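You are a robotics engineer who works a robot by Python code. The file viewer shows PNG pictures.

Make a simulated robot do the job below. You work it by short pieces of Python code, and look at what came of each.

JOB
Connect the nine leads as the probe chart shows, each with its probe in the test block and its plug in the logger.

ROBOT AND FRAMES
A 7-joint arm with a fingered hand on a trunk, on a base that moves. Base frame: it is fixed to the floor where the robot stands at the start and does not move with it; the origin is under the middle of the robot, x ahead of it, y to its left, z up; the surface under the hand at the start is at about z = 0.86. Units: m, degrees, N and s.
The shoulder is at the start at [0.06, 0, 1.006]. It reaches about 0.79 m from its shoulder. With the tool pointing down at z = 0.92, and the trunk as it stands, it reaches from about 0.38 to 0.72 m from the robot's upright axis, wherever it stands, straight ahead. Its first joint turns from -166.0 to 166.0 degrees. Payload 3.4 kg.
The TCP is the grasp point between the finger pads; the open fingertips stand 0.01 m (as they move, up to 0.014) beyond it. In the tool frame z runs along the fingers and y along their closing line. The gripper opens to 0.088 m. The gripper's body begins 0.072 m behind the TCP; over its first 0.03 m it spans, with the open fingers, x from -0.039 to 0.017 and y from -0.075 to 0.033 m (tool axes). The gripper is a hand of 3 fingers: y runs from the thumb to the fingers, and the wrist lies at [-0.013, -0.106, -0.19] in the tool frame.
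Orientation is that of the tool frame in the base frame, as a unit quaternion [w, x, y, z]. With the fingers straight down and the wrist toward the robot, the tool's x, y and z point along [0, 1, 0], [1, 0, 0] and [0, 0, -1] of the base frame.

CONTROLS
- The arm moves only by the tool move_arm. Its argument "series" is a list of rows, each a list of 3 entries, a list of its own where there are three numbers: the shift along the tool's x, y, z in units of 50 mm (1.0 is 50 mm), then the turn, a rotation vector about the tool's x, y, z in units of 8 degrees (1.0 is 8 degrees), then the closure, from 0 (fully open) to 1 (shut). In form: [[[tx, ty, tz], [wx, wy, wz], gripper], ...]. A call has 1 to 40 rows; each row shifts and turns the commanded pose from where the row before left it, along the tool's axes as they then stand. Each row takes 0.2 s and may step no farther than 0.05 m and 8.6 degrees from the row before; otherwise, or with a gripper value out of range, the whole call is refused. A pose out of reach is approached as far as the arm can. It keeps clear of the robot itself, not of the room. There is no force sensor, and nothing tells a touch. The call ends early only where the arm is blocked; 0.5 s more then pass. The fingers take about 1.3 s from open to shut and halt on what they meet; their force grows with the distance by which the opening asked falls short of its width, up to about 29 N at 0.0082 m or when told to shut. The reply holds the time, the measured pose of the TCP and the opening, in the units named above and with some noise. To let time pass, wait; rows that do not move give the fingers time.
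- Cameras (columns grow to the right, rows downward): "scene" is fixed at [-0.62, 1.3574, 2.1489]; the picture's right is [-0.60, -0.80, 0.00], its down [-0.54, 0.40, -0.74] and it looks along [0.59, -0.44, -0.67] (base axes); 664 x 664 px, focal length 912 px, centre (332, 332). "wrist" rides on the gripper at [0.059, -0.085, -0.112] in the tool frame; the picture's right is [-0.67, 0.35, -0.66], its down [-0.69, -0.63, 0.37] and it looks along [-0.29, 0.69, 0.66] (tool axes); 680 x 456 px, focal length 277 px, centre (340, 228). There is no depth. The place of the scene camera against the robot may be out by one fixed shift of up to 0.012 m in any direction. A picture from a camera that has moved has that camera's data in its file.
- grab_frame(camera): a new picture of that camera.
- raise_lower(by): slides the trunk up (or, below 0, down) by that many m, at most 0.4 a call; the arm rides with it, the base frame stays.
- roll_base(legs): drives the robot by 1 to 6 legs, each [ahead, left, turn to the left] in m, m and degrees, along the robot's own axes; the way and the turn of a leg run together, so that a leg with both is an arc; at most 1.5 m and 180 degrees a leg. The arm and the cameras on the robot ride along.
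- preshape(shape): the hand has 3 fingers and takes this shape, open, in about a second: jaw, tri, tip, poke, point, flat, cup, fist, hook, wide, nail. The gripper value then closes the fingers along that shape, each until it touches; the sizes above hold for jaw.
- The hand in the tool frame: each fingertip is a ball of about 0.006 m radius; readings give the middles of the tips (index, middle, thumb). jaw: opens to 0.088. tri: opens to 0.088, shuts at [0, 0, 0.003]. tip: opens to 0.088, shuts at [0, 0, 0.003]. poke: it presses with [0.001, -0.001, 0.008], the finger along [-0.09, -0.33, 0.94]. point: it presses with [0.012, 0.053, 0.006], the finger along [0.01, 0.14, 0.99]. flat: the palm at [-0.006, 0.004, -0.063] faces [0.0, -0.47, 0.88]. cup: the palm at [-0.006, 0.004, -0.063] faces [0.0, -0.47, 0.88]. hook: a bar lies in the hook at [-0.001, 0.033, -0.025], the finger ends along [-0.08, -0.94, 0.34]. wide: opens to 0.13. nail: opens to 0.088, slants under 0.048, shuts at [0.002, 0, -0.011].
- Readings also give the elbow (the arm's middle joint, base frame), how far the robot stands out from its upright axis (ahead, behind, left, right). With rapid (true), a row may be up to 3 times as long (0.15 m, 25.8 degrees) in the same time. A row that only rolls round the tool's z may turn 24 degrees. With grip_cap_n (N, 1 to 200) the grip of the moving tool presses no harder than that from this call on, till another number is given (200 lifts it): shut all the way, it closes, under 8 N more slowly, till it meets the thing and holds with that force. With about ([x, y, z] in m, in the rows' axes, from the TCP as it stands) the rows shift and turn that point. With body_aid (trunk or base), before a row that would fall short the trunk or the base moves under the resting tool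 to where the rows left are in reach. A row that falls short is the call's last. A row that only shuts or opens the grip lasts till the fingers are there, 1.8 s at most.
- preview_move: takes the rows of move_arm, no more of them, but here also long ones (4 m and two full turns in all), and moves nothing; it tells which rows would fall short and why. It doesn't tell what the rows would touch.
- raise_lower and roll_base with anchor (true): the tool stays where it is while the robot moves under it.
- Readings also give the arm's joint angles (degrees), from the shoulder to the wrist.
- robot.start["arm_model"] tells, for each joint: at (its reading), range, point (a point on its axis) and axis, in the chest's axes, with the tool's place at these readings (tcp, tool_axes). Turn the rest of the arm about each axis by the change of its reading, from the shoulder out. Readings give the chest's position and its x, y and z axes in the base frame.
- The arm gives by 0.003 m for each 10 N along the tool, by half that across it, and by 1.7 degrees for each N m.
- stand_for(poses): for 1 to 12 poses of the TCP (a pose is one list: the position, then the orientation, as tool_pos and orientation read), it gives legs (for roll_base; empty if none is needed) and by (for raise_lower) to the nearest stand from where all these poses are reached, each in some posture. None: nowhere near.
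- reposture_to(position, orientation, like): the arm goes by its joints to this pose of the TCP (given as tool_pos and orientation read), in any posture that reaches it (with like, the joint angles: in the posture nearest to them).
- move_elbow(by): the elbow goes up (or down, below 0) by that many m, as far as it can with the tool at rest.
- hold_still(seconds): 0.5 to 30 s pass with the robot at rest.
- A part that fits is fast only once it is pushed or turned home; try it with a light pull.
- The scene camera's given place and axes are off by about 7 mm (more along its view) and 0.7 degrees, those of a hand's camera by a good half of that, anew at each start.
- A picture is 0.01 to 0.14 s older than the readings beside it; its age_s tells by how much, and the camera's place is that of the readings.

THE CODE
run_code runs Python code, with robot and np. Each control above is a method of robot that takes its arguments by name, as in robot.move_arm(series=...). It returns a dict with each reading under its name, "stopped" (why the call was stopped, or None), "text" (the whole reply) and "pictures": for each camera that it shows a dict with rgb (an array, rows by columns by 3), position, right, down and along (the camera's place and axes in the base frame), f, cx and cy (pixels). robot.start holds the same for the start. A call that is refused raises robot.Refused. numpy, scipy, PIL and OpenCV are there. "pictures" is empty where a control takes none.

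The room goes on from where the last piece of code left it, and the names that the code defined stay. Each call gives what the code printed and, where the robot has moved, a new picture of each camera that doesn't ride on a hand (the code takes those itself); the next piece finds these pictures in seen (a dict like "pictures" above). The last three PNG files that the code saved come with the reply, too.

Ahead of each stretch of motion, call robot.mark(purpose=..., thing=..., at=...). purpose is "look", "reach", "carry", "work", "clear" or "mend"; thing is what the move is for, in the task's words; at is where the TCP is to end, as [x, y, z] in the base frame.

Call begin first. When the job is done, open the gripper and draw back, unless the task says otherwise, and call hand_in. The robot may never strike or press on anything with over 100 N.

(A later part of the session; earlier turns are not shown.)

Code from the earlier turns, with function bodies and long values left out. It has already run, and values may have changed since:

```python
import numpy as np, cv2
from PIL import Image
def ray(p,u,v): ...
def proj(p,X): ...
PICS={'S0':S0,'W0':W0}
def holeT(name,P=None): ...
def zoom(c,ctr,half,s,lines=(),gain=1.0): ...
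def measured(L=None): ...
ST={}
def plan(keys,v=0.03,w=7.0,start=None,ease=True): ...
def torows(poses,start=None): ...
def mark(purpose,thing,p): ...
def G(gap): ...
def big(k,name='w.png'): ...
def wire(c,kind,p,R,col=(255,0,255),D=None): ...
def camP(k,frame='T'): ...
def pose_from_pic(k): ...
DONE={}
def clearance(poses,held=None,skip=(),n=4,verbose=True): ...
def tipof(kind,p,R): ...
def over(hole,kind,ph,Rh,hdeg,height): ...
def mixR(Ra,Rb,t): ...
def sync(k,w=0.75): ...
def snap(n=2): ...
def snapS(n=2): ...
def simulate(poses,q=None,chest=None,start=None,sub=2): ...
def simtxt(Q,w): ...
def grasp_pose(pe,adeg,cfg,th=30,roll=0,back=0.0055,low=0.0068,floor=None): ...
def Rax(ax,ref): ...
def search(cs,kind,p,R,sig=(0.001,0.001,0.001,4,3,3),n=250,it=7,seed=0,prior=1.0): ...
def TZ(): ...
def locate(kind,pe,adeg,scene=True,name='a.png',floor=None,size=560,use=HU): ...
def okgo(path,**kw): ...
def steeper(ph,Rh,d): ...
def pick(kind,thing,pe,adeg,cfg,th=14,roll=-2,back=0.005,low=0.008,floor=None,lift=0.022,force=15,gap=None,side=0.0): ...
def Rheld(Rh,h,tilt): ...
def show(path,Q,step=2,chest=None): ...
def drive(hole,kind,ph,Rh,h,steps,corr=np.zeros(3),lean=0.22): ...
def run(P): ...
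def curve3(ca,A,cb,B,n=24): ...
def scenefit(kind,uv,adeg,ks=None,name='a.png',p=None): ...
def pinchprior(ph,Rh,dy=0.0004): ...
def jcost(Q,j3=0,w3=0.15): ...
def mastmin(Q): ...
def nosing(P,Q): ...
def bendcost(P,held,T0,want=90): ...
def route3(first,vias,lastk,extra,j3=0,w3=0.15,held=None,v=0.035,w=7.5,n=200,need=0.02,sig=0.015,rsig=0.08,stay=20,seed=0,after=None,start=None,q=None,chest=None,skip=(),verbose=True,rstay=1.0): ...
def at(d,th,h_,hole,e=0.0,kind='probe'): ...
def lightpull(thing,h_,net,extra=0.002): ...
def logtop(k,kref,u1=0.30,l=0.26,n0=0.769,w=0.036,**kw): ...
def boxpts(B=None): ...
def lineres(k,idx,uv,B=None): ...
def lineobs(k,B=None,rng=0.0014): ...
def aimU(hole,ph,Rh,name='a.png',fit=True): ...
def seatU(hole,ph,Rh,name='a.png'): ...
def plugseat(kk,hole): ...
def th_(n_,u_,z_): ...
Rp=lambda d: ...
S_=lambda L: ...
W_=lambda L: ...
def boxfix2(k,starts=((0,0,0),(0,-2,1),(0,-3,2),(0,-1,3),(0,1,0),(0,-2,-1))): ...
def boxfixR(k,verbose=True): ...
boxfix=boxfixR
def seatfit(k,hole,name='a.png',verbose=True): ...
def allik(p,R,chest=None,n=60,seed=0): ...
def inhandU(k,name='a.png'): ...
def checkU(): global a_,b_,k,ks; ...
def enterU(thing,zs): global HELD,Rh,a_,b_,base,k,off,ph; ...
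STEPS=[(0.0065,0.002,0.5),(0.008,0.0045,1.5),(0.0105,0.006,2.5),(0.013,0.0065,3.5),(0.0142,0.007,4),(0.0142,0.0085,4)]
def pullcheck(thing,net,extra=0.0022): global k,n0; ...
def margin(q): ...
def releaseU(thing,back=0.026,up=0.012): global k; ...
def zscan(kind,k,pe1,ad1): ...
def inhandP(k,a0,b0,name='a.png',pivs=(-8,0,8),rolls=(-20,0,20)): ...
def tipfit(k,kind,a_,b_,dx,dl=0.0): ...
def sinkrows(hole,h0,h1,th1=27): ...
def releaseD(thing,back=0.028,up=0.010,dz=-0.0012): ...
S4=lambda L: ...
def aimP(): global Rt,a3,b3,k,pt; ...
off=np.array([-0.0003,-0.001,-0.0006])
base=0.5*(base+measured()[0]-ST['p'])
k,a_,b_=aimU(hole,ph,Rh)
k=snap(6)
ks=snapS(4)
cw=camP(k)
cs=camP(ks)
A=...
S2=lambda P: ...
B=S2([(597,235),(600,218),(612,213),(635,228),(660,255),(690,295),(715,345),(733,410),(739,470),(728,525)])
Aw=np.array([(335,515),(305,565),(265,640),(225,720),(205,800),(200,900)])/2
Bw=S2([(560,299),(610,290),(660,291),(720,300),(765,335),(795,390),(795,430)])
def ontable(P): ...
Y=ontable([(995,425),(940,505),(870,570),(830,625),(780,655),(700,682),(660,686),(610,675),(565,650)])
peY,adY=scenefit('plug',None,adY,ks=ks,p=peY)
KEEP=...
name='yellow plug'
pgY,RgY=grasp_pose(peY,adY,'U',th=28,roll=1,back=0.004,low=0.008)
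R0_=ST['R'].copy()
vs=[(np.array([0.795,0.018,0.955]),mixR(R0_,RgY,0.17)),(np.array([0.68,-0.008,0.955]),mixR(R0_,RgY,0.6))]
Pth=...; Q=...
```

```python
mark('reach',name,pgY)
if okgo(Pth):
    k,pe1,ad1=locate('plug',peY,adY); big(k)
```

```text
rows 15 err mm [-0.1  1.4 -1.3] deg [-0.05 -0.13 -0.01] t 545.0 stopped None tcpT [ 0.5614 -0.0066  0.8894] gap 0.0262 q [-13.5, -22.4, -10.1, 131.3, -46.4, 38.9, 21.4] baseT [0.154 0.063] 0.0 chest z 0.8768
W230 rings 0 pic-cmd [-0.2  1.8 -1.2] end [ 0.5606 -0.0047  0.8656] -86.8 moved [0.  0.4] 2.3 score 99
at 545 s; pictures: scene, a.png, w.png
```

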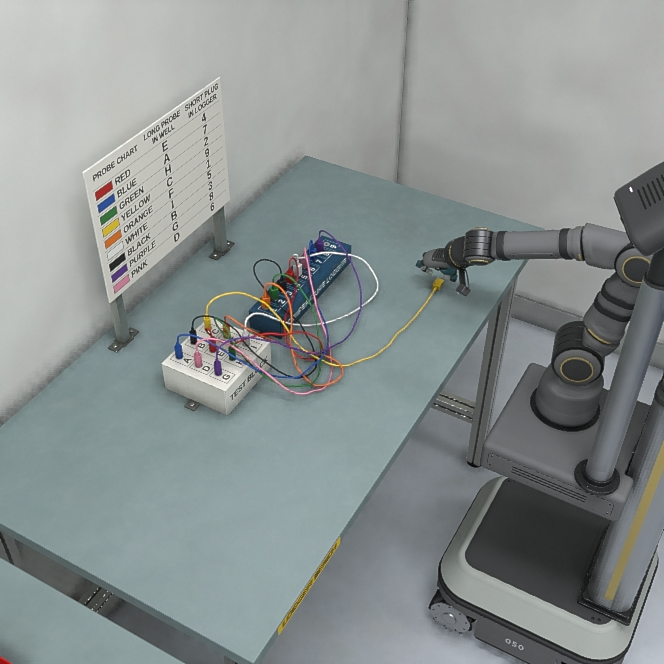

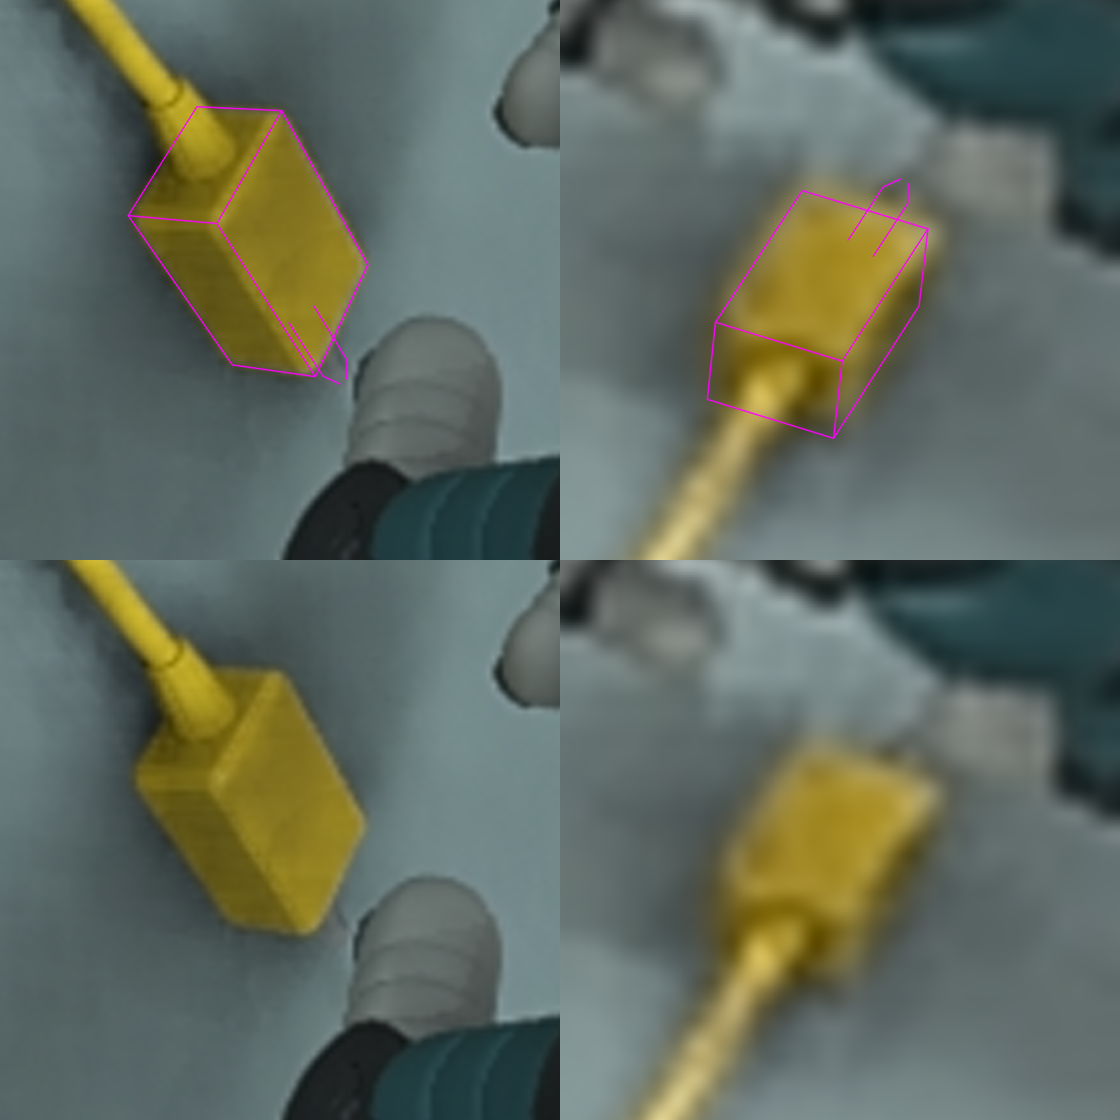

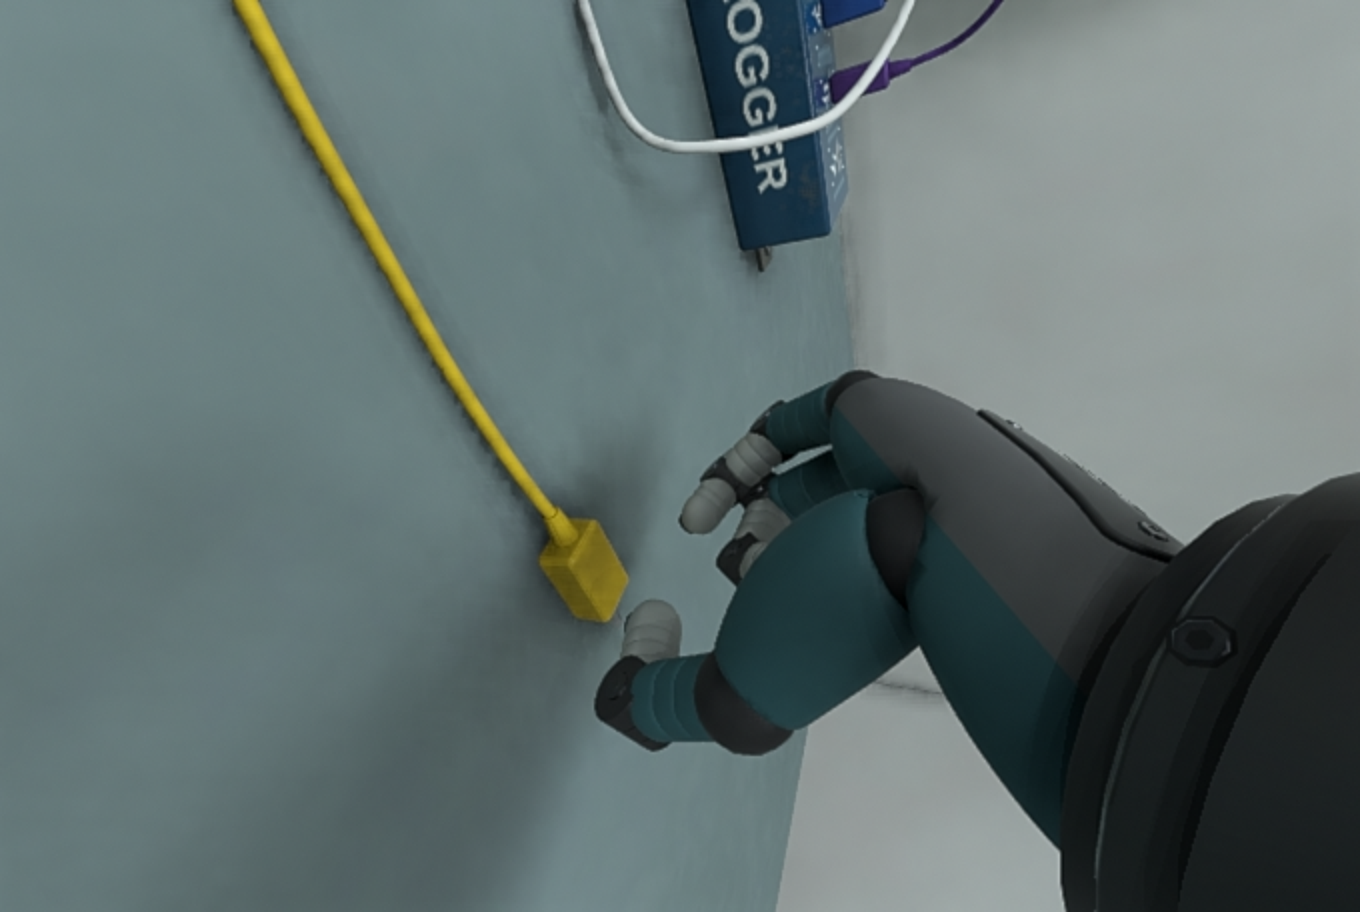

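```python
res=pick('plug',name,pe1,(ad1*2+adY)/3,'U',th=28,roll=1,back=0.004,low=0.008,force=20,gap=0.023,side=0.0005)
k=snap(5); big(k)
if res: ph,Rh=inhandU(k)
```

```text
rows 5 err mm [-0.7 -0.3  0.1] deg [ 0.28  0.09 -0.02] t 547.2 stopped None tcpT [ 0.5611 -0.0083  0.8594] gap 0.0142 q [-11.6, -20.6, -10.0, 135.6, -49.9, 32.6, 24.9] baseT [0.154 0.063] 0.0 chest z 0.8768
shut: [[0.0031, 0.0122, -0.0104], [-0.0072, -0.0029, -0.0425], [0.0022, -0.0145, -0.0126]]
rows 4 err mm [-1.2 -0.3  0.9] deg [0.3  0.09 0.  ] t 548.6 stopped None tcpT [ 0.5604 -0.0085  0.882 ] gap 0.0127 q [-13.2, -22.5, -11.0, 132.7, -46.1, 36.5, 19.9] baseT [0.154 0.063] 0.0 chest z 0.8768
lifted: [[0.0027, 0.0108, -0.0103], [-0.0072, -0.0027, -0.0494], [0.0013, -0.0139, -0.0124]]
[-1.2 -1.5 -8.3] [-0.841  0.035  0.54 ] [ 0.018  0.999 -0.035] tip [-24.7  -0.5   6.8] 66
[-0.9 -1.1 -8.2] [-0.83   0.06   0.555] [ 0.046  0.998 -0.04 ] tip [-24.1   0.6   7.3] 64
[-1.6 -1.8 -8.6] [-0.869 -0.029  0.493] [0.002 0.998 0.062] tip [-25.9  -2.6   5.2] 64
[-1.3 -1.7 -8.6] [-0.862 -0.012  0.507] [0.015 0.999 0.048] tip [-25.4  -2.    5.5] 63
at 549 s; pictures: scene, w.png, a.png
```

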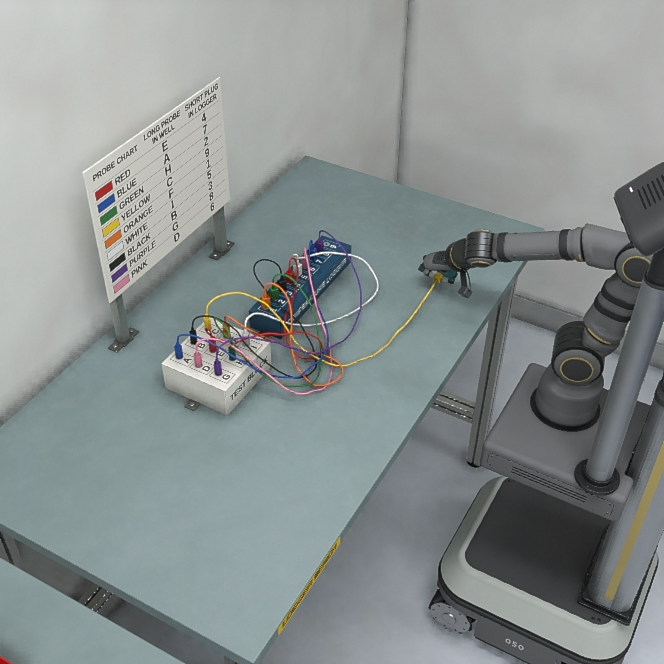

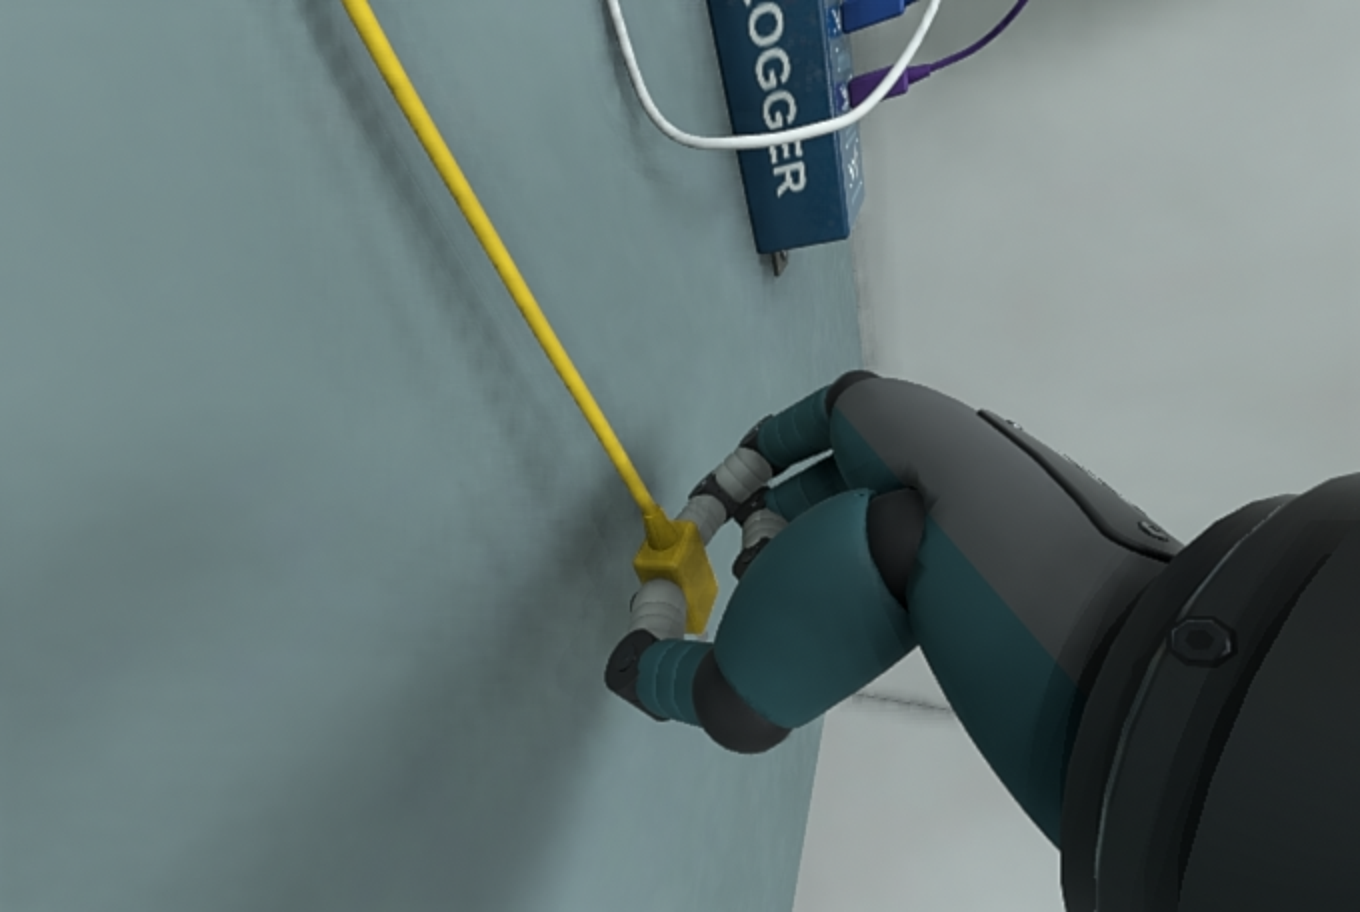

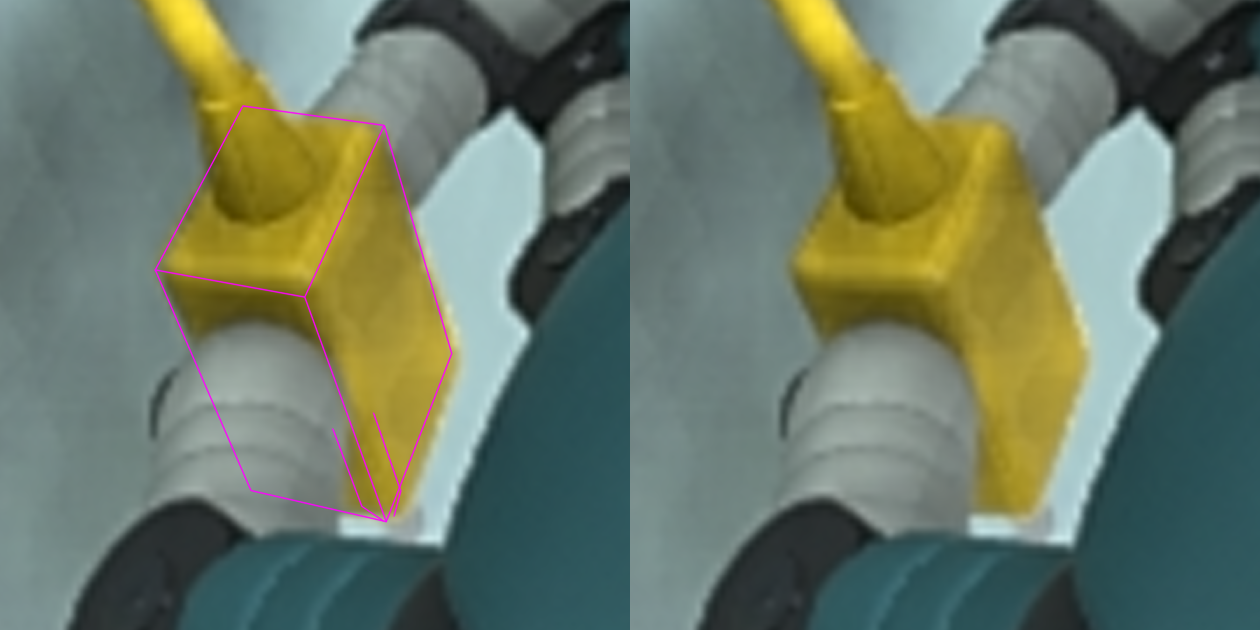

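```python
ph,Rh=steeper(ph,Rh,-2.0) if False else (ph,Rh)
ax=np.array([-0.866,-0.02,0.5]); ax/=np.linalg.norm(ax); Rh=Rax(ax,Rh); ph=np.array([-0.0014,-0.0015,-0.0085])
ph,Rh=pinchprior(ph,Rh); HELD=('plug',ph,Rh); h=90; hole='9'
print((ph*1e3).round(1),Rh.round(3))
p4,R4=over(hole,'plug',ph,Rh,h,0.015); p4=p4+[0,-0.007,0]
keys=[(np.array([0.625,-0.016,0.935]),Rheld(Rh,92,76),1.0),(np.array([0.725,-0.014,0.982]),Rheld(Rh,h,46),1.0),(p4+[-0.018,-0.016,0.019],Rheld(Rh,h,13),1.0),(p4,R4,1.0)]
Pc=plan(keys,v=0.022,w=6)
Q,m=simulate(Pc); print(len(Pc),simtxt(Q,m),mastmin(Q)); show(Pc,Q); clearance(Pc,HELD,n=7)
print(robot.preview_move(series=torows(Pc))['text'])
```

```text
[-1.4 -1.2 -8.5] [[-0.865  0.056 -0.499]
 [ 0.006  0.995  0.101]
 [ 0.502  0.085 -0.861]]
19 end [ 16.  55. -14.  36.  77.  75. -12.] j1 -22..16 j4 34..130 j5 -44..77 j6 37..76 j7 -26..18 step 12 miss 0 0.245
[ 0.568 -0.009  0.887] h -86 dip 63 [-14. -21. -12. 130. -44.  37.  18.] [0.15 0.04 1.13]
[ 0.598 -0.014  0.916] h -87 dip 68 [-18. -15. -20. 118. -32.  39.   6.] [0.18 0.04 1.14]
[ 0.632 -0.016  0.94 ] h -88 dip 76 [-22.  -7. -28. 105. -14.  43.  -6.] [0.21 0.05 1.14]
[ 0.668 -0.016  0.961] h -90 dip 85 [-20.   3. -34.  91.   9.  50. -19.] [0.26 0.06 1.14]
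[ 0.704 -0.015  0.978] h 90 dip 83 [-11.  15. -35.  75.  30.  60. -25.] [0.31 0.06 1.12]
[ 0.737 -0.012  0.982] h 90 dip 72 [ -1.  26. -32.  62.  45.  69. -25.] [0.35 0.05 1.1 ]
[ 0.768 -0.     0.978] h 90 dip 61 [  6.  36. -28.  50.  56.  74. -20.] [0.39 0.03 1.07]
[0.795 0.017 0.973] h 90 dip 49 [ 12.  45. -23.  40.  65.  76. -15.] [0.41 0.01 1.04]
[0.815 0.032 0.962] h 90 dip 38 [ 15.  52. -18.  34.  72.  76. -11.] [ 0.43 -0.    1.01]
[0.825 0.041 0.95 ] h 90 dip 30 [ 16.  55. -14.  36.  77.  75. -12.] [ 0.43 -0.01  1.  ]
clear: logger 15mm pin@18, in 8 23mm body@18, table 23mm body@0, tail 8 28mm body@18, purple 8 arch 38mm body@18, in 7 55mm body@18, blue arch 59mm body@18
every row is in reach
fingertips at the last pose, as now bent (base frame): [[0.749, 0.371, 0.957], [0.753, 0.331, 0.969], [0.727, 0.359, 0.958]]
at 549 s; pictures: scene
```

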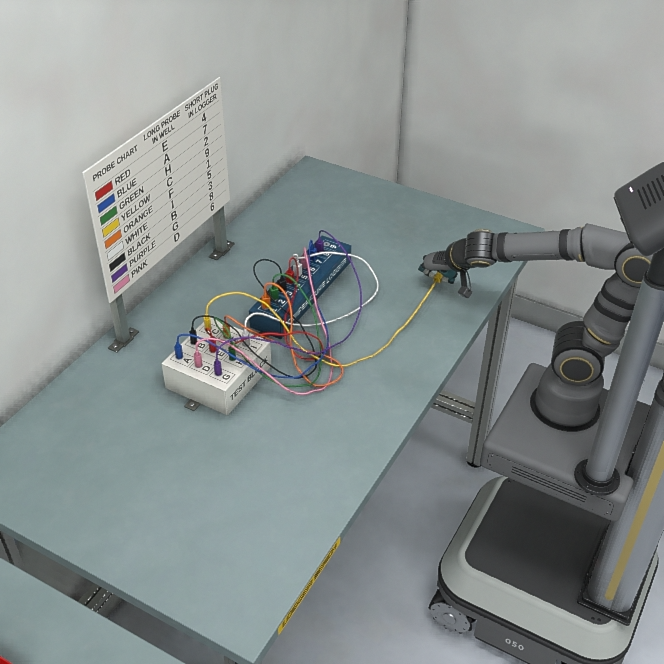

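```python
mark('carry',name,over(hole,'plug',ph,Rh,h,0.0025)[0])
ok=okgo(Pc)
checkU()
```

```text
rows 19 err mm [-0.9 -2.   0.5] deg [ 0.14 -0.05  0.11] t 553.3 stopped None tcpT [0.823  0.0387 0.9501] gap 0.0114 q [17.0, 54.6, -12.3, 35.9, 75.2, 74.7, -11.8] baseT [0.154 0.063] 0.0 chest z 0.8773
W232 lines 242 dT [ 0.03 -0.43 -0.29]
  in hand [-1.6 -1.9 -9.1] [-0.913  0.022  0.407] tip [-27.2  -1.3   2.2] 84
  in hand [-1.7 -1.2 -8.7] [-0.89   0.05   0.453] tip [-26.6   0.2   4. ] 60
pic-cmd [ 0.1 -1.3 -0. ] [[0.0022, 0.0105, -0.0106], [-0.0072, -0.0027, -0.0494], [0.0016, -0.0141, -0.0108]]
at 553 s; pictures: scene, w.png, a.png, s.png
```

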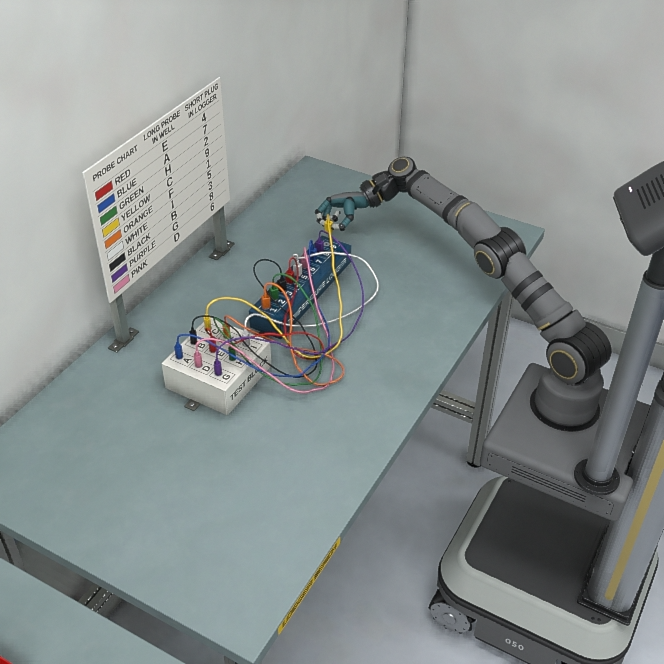

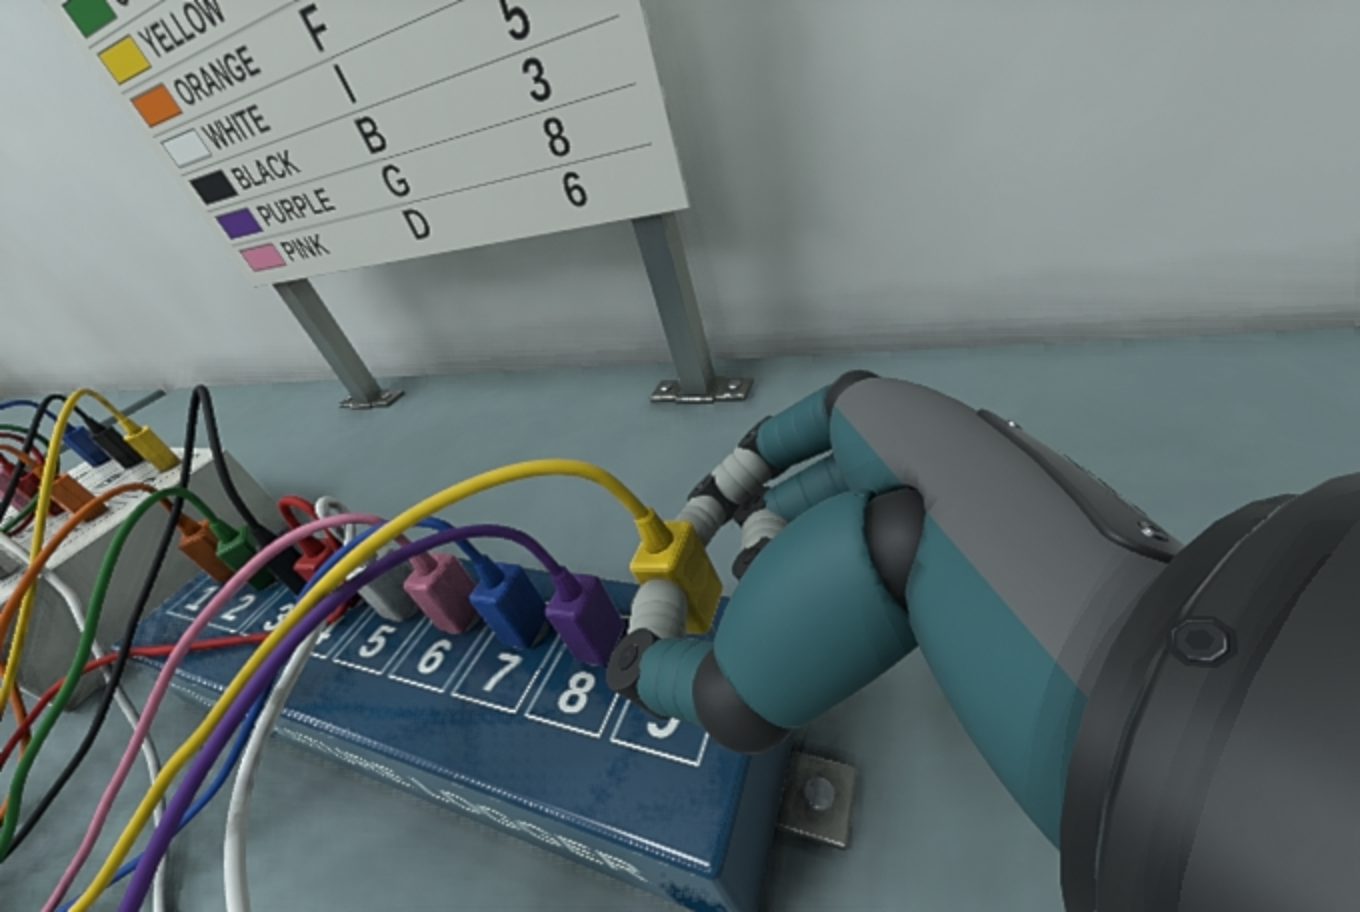

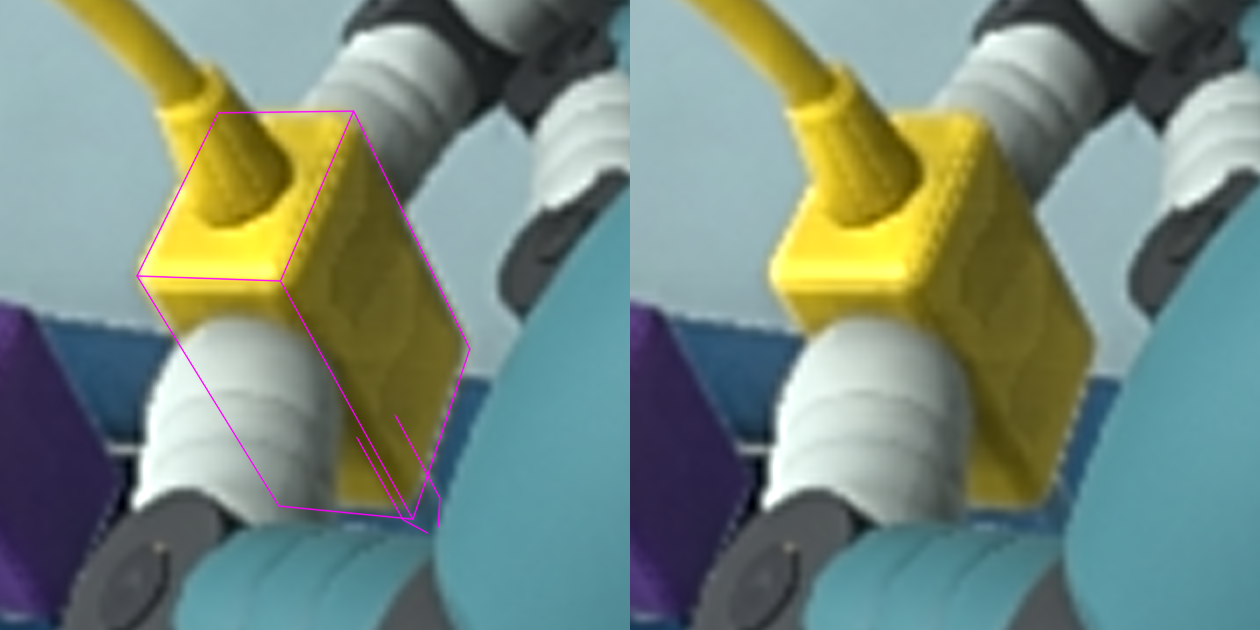

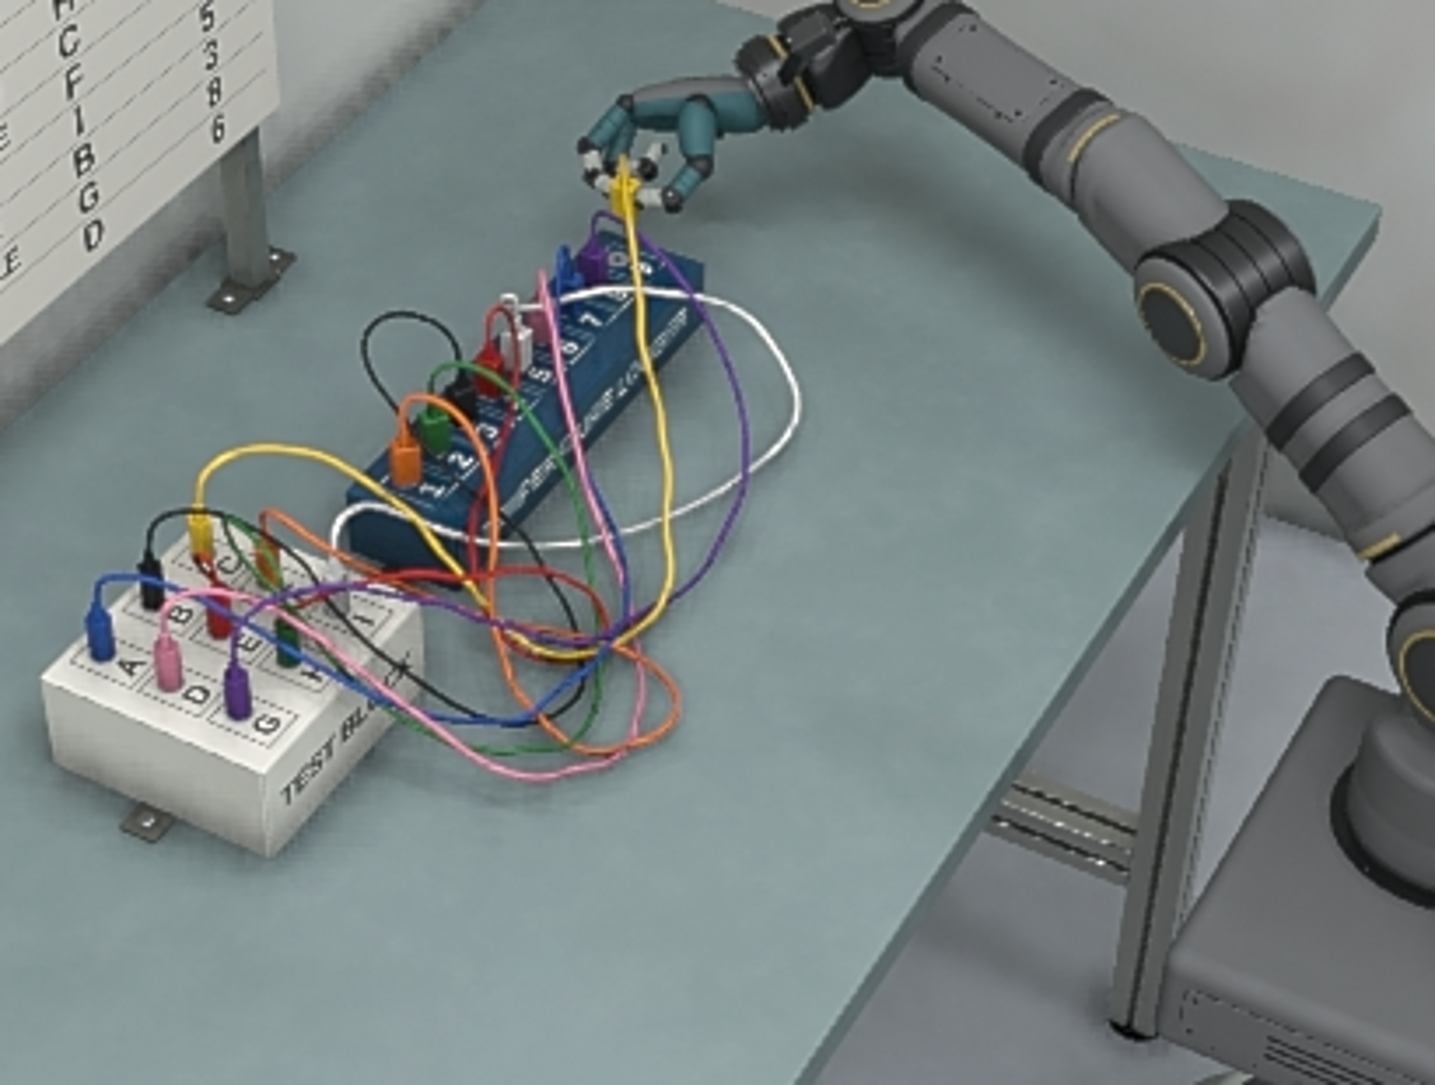

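```python
cw=camP(k,'tool'); outs=[]
for s_ in range(8):
    a0,b0=(a_,b_) if s_%2 else pinchprior(a_,b_)
    a2,b2,sc=search([cw],'plug',a0,b0,sig=(0.0006,0.0005,0.0006,2.5,2.5,2),n=200,it=7,seed=s_); outs.append((sc,a2,b2))
outs.sort(key=lambda t:-t[0])
for sc,a2,b2 in outs: print((a2*1e3).round(1),b2[:,0].round(3),b2[:,1].round(3),'tip',(tipof('plug',a2,b2)*1e3).round(1),round(sc))
sc,a2,b2=outs[0]
Image.fromarray(np.hstack([zoom(cw,proj(cw,a2),40,8,w_,1.2) for w_ in (wire(cw,'plug',a2,b2),())])).save('a.png')
```

```text
[-1.4 -2.1 -9.4] [-0.913  0.025  0.408] [0.028 1.    0.002] tip [-26.9  -1.4   2. ] 89
[-1.6 -1.9 -9.1] [-0.914  0.025  0.406] [ 0.027  1.    -0.   ] tip [-27.1  -1.2   2.2] 88
[-1.5 -1.9 -9.2] [-0.912  0.026  0.409] [0.029 1.    0.001] tip [-27.   -1.2   2.2] 88
[-1.5 -1.9 -9.2] [-0.913  0.025  0.408] [ 0.026  1.    -0.002] tip [-27.1  -1.3   2.2] 88
[-1.6 -1.9 -9.1] [-0.912  0.024  0.409] [0.027 1.    0.002] tip [-27.1  -1.2   2.3] 87
[-1.7 -1.7 -9. ] [-0.914  0.029  0.406] [ 0.031  1.    -0.002] tip [-27.2  -0.9   2.3] 87
[-1.6 -1.8 -9.1] [-0.914  0.029  0.405] [ 0.029  1.    -0.005] tip [-27.2  -1.    2.3] 87
[-1.6 -1.8 -9. ] [-0.912  0.029  0.408] [ 0.031  1.    -0.002] tip [-27.1  -0.9   2.4] 87
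at 553 s; pictures: a.png
```

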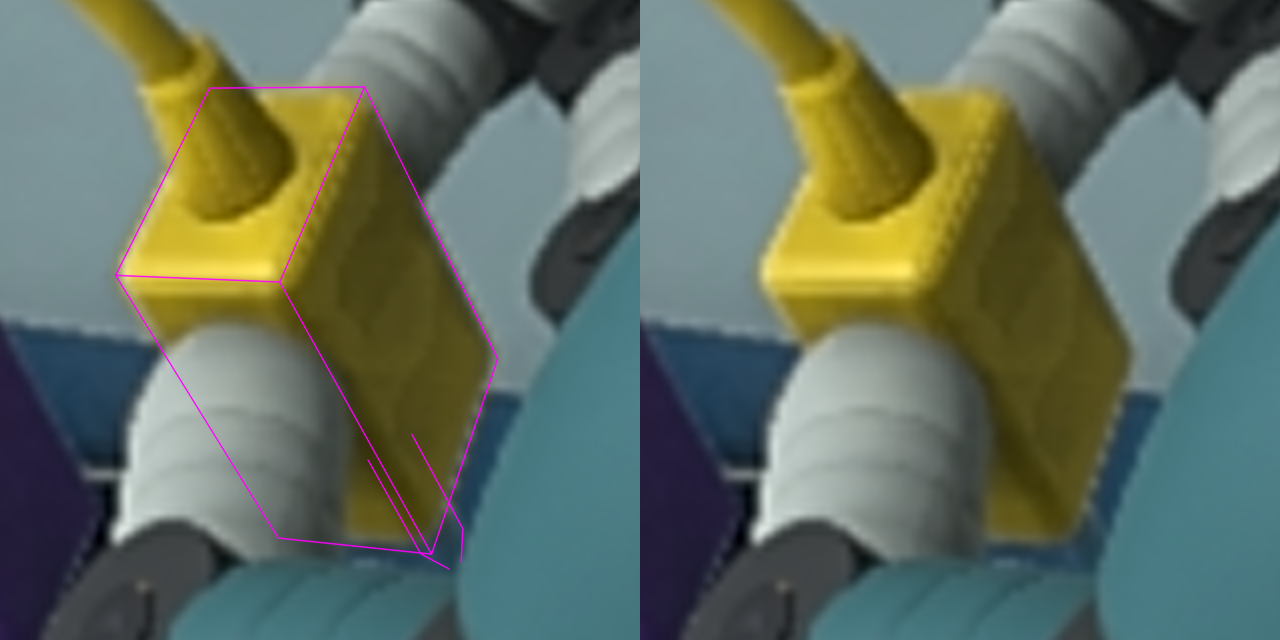

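```python
ph,Rh=outs[3][1],outs[3][2]; HELD=('plug',ph,Rh); sync(k,0.9)
p5,R5=over(hole,'plug',ph,Rh,h,0.0025)
Pq=plan([(p5+[0,-0.002,0.005],R5,1.0),(p5,R5,1.0)],v=0.008); clearance(Pq,HELD)
clearance([over(hole,'plug',ph,Rh,h,-0.0142)+(1.0,)],n=5)
mark('carry',name,p5)
okgo(Pq,fuse=0); k,a_,b_=aimU(hole,ph,Rh)
```

```text
clear: logger 2mm pin@3, in 8 15mm body@3, tail 8 21mm body@3, purple 8 arch 31mm body@3
clear: logger 6mm mpip@0, in 8 16mm itip@0, tail 8 23mm itip@0, purple 8 arch 31mm ttip@0, in 7 48mm itip@0
rows 4 err mm [0.3 0.5 0.8] deg [0.05 0.03 0.16] t 554.5 stopped None tcpT [0.8255 0.0495 0.9394] gap 0.0114 q [17.1, 53.8, -9.5, 42.3, 78.6, 72.9, -13.7] baseT [0.154 0.063] 0.0 chest z 0.8773
W233 lines 279 dT [-0.01 -0.2   0.69]
  in hand [-1.6 -1.9 -9.1] [-0.911  0.024  0.412] tip [-27.1  -1.2   2.4] 84
  in hand [-1.6 -2.1 -9.2] [-0.911  0.015  0.412] tip [-27.1  -1.7   2.3] 85
  in hand [-1.6 -1.9 -9.1] [-0.911  0.021  0.413] tip [-27.1  -1.4   2.4] 85
W233 pic-cmd [0.5 0.3 0.6] meas-cmd [0.3 0.5 0.8] tip - hole [0.4 0.5 3. ] axis [-0.005  0.005 -1.   ] theta 24.3
at 554 s; pictures: scene, a.png
```

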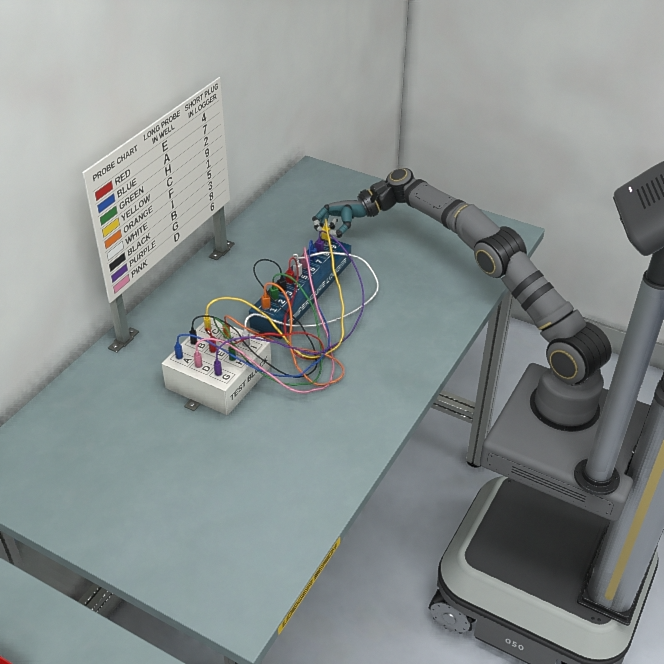

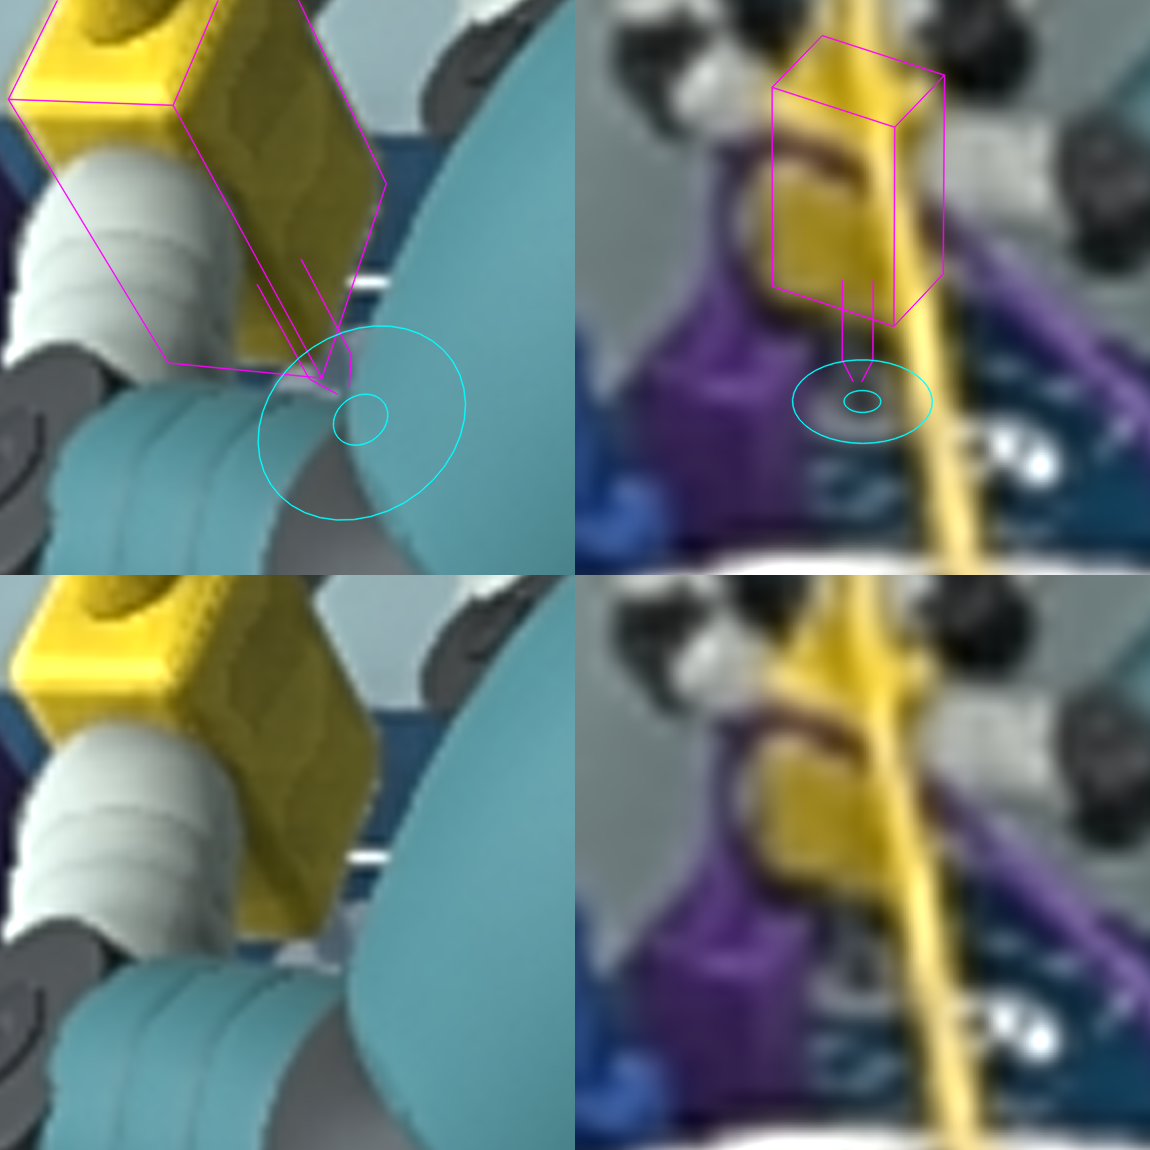

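```python
cw=camP(k,'tool'); rd=a_-cw['position']; rd/=np.linalg.norm(rd); print(rd.round(2))
a_=a_+rd*0.0006+np.array([0,0.0002,0]); print((a_*1e3).round(1))
enterU(name,(0.002,0.0015,0.0,-0.003,-0.0057))
```

```text
[-0.43  0.54  0.72]
[-1.9 -1.5 -8.7]
base [0.3 0.5 0.8] off [0.5 0.3 0.6]
lag [-0.4 -0.5  1.3] [-0.18 -0.06  0.07] t 556.0 stopped None tcpT [0.824  0.0469 0.9307] gap 0.0118 q [17.1, 53.1, -9.2, 44.7, 78.7, 72.3, -16.0] baseT [0.154 0.063] 0.0 chest z 0.8774
[[0.0024, 0.0106, -0.011], [-0.0072, -0.0027, -0.0494], [0.0025, -0.0138, -0.0118]]
W234 lines 279 dT [ 0.22 -1.05  0.26]
  in hand [-1.  -1.5 -8.7] [-0.9    0.028  0.436] tip [-26.1  -0.7   3.5] 71
  in hand [-1.  -1.4 -8.5] [-0.897  0.027  0.44 ] tip [-26.1  -0.7   3.8] 69
  in hand [-1.1 -1.5 -8.5] [-0.899  0.018  0.438] tip [-26.2  -1.    3.7] 69
W234 pic-cmd [-0.2 -0.5  1.5] meas-cmd [-0.4 -0.5  1.3] tip - hole [-0.6  0.4 -4. ] axis [ 0.005  0.026 -1.   ] theta 26.0
at 556 s; pictures: scene, a.png
```

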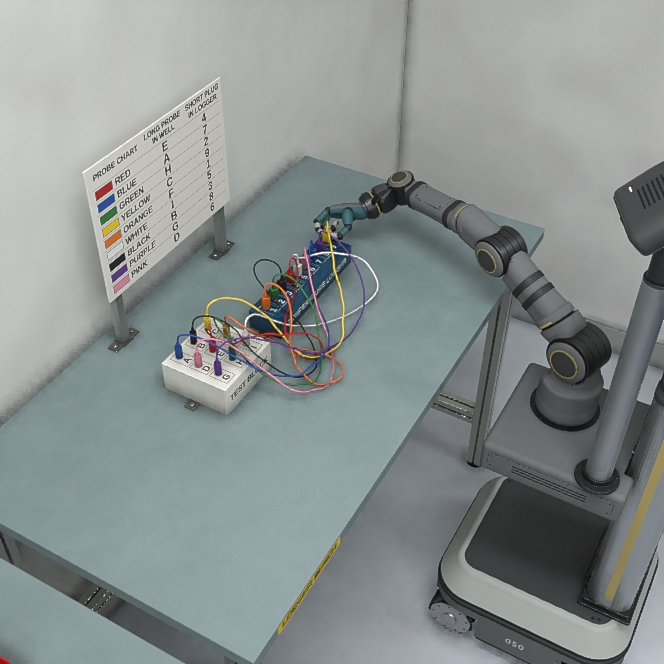

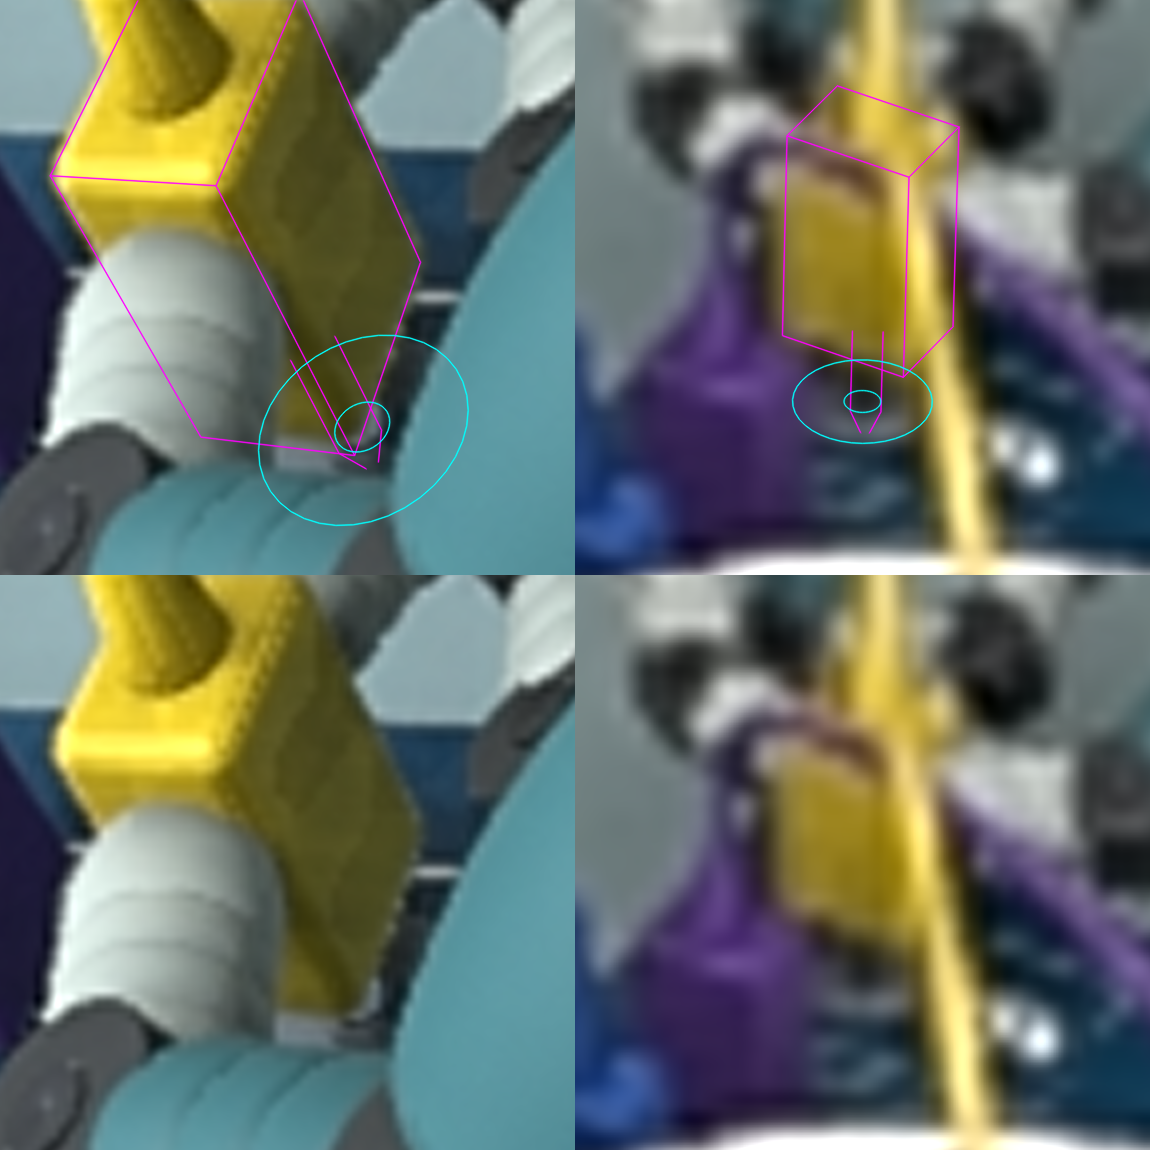

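```python
P=drive(hole,'plug',ph,Rh,h,STEPS,-off+np.array([0,0.0004,0]))
print(robot.preview_move(series=torows(P))['text'].split('\n')[0])
mark('work',name,P[-1][0]); run(P); k=snap(6); boxfix(k); seatfit(k,hole)
print('pic-cmd-off',((pose_from_pic(k)[0]-ST['p']-off)*1e3).round(1),'meas-cmd-base',((measured()[0]-ST['p']-base)*1e3).round(1))
```

```text
every row is in reach
lag [ 0.  -1.5  6.1] [-0.06 -0.29 -0.19] t 557.7 stopped None tcpT [0.8239 0.0483 0.9182] gap 0.0131 q [14.2, 52.4, -14.1, 46.8, 79.8, 71.6, -18.7] baseT [0.154 0.063] 0.0 chest z 0.8773
[[0.0012, 0.0116, -0.0107], [-0.0072, -0.0027, -0.0494], [0.0039, -0.0139, -0.0126]]
W235 lines 253 dT [-0.54  0.27  0.41]
 face - hole [-0.3  0.   0.4] top [-0.5  0.9  0.4] [ 0.008 -0.03  -1.   ] 83
 face - hole [-0.4  0.2  0.4] top [-0.5  0.9  0.4] [ 0.005 -0.026 -1.   ] 83
 face - hole [-0.3  0.1  0.4] top [-0.6  0.9  0.4] [ 0.008 -0.03  -1.   ] 81
 face - hole [-0.2  0.4  1.6] top [0.  0.1 1.6] [-0.008  0.011 -1.   ] 52
pic-cmd-off [-0.4 -1.   5.8] meas-cmd-base [-0.3 -2.1  5.3]
at 558 s; pictures: scene, a.png
```

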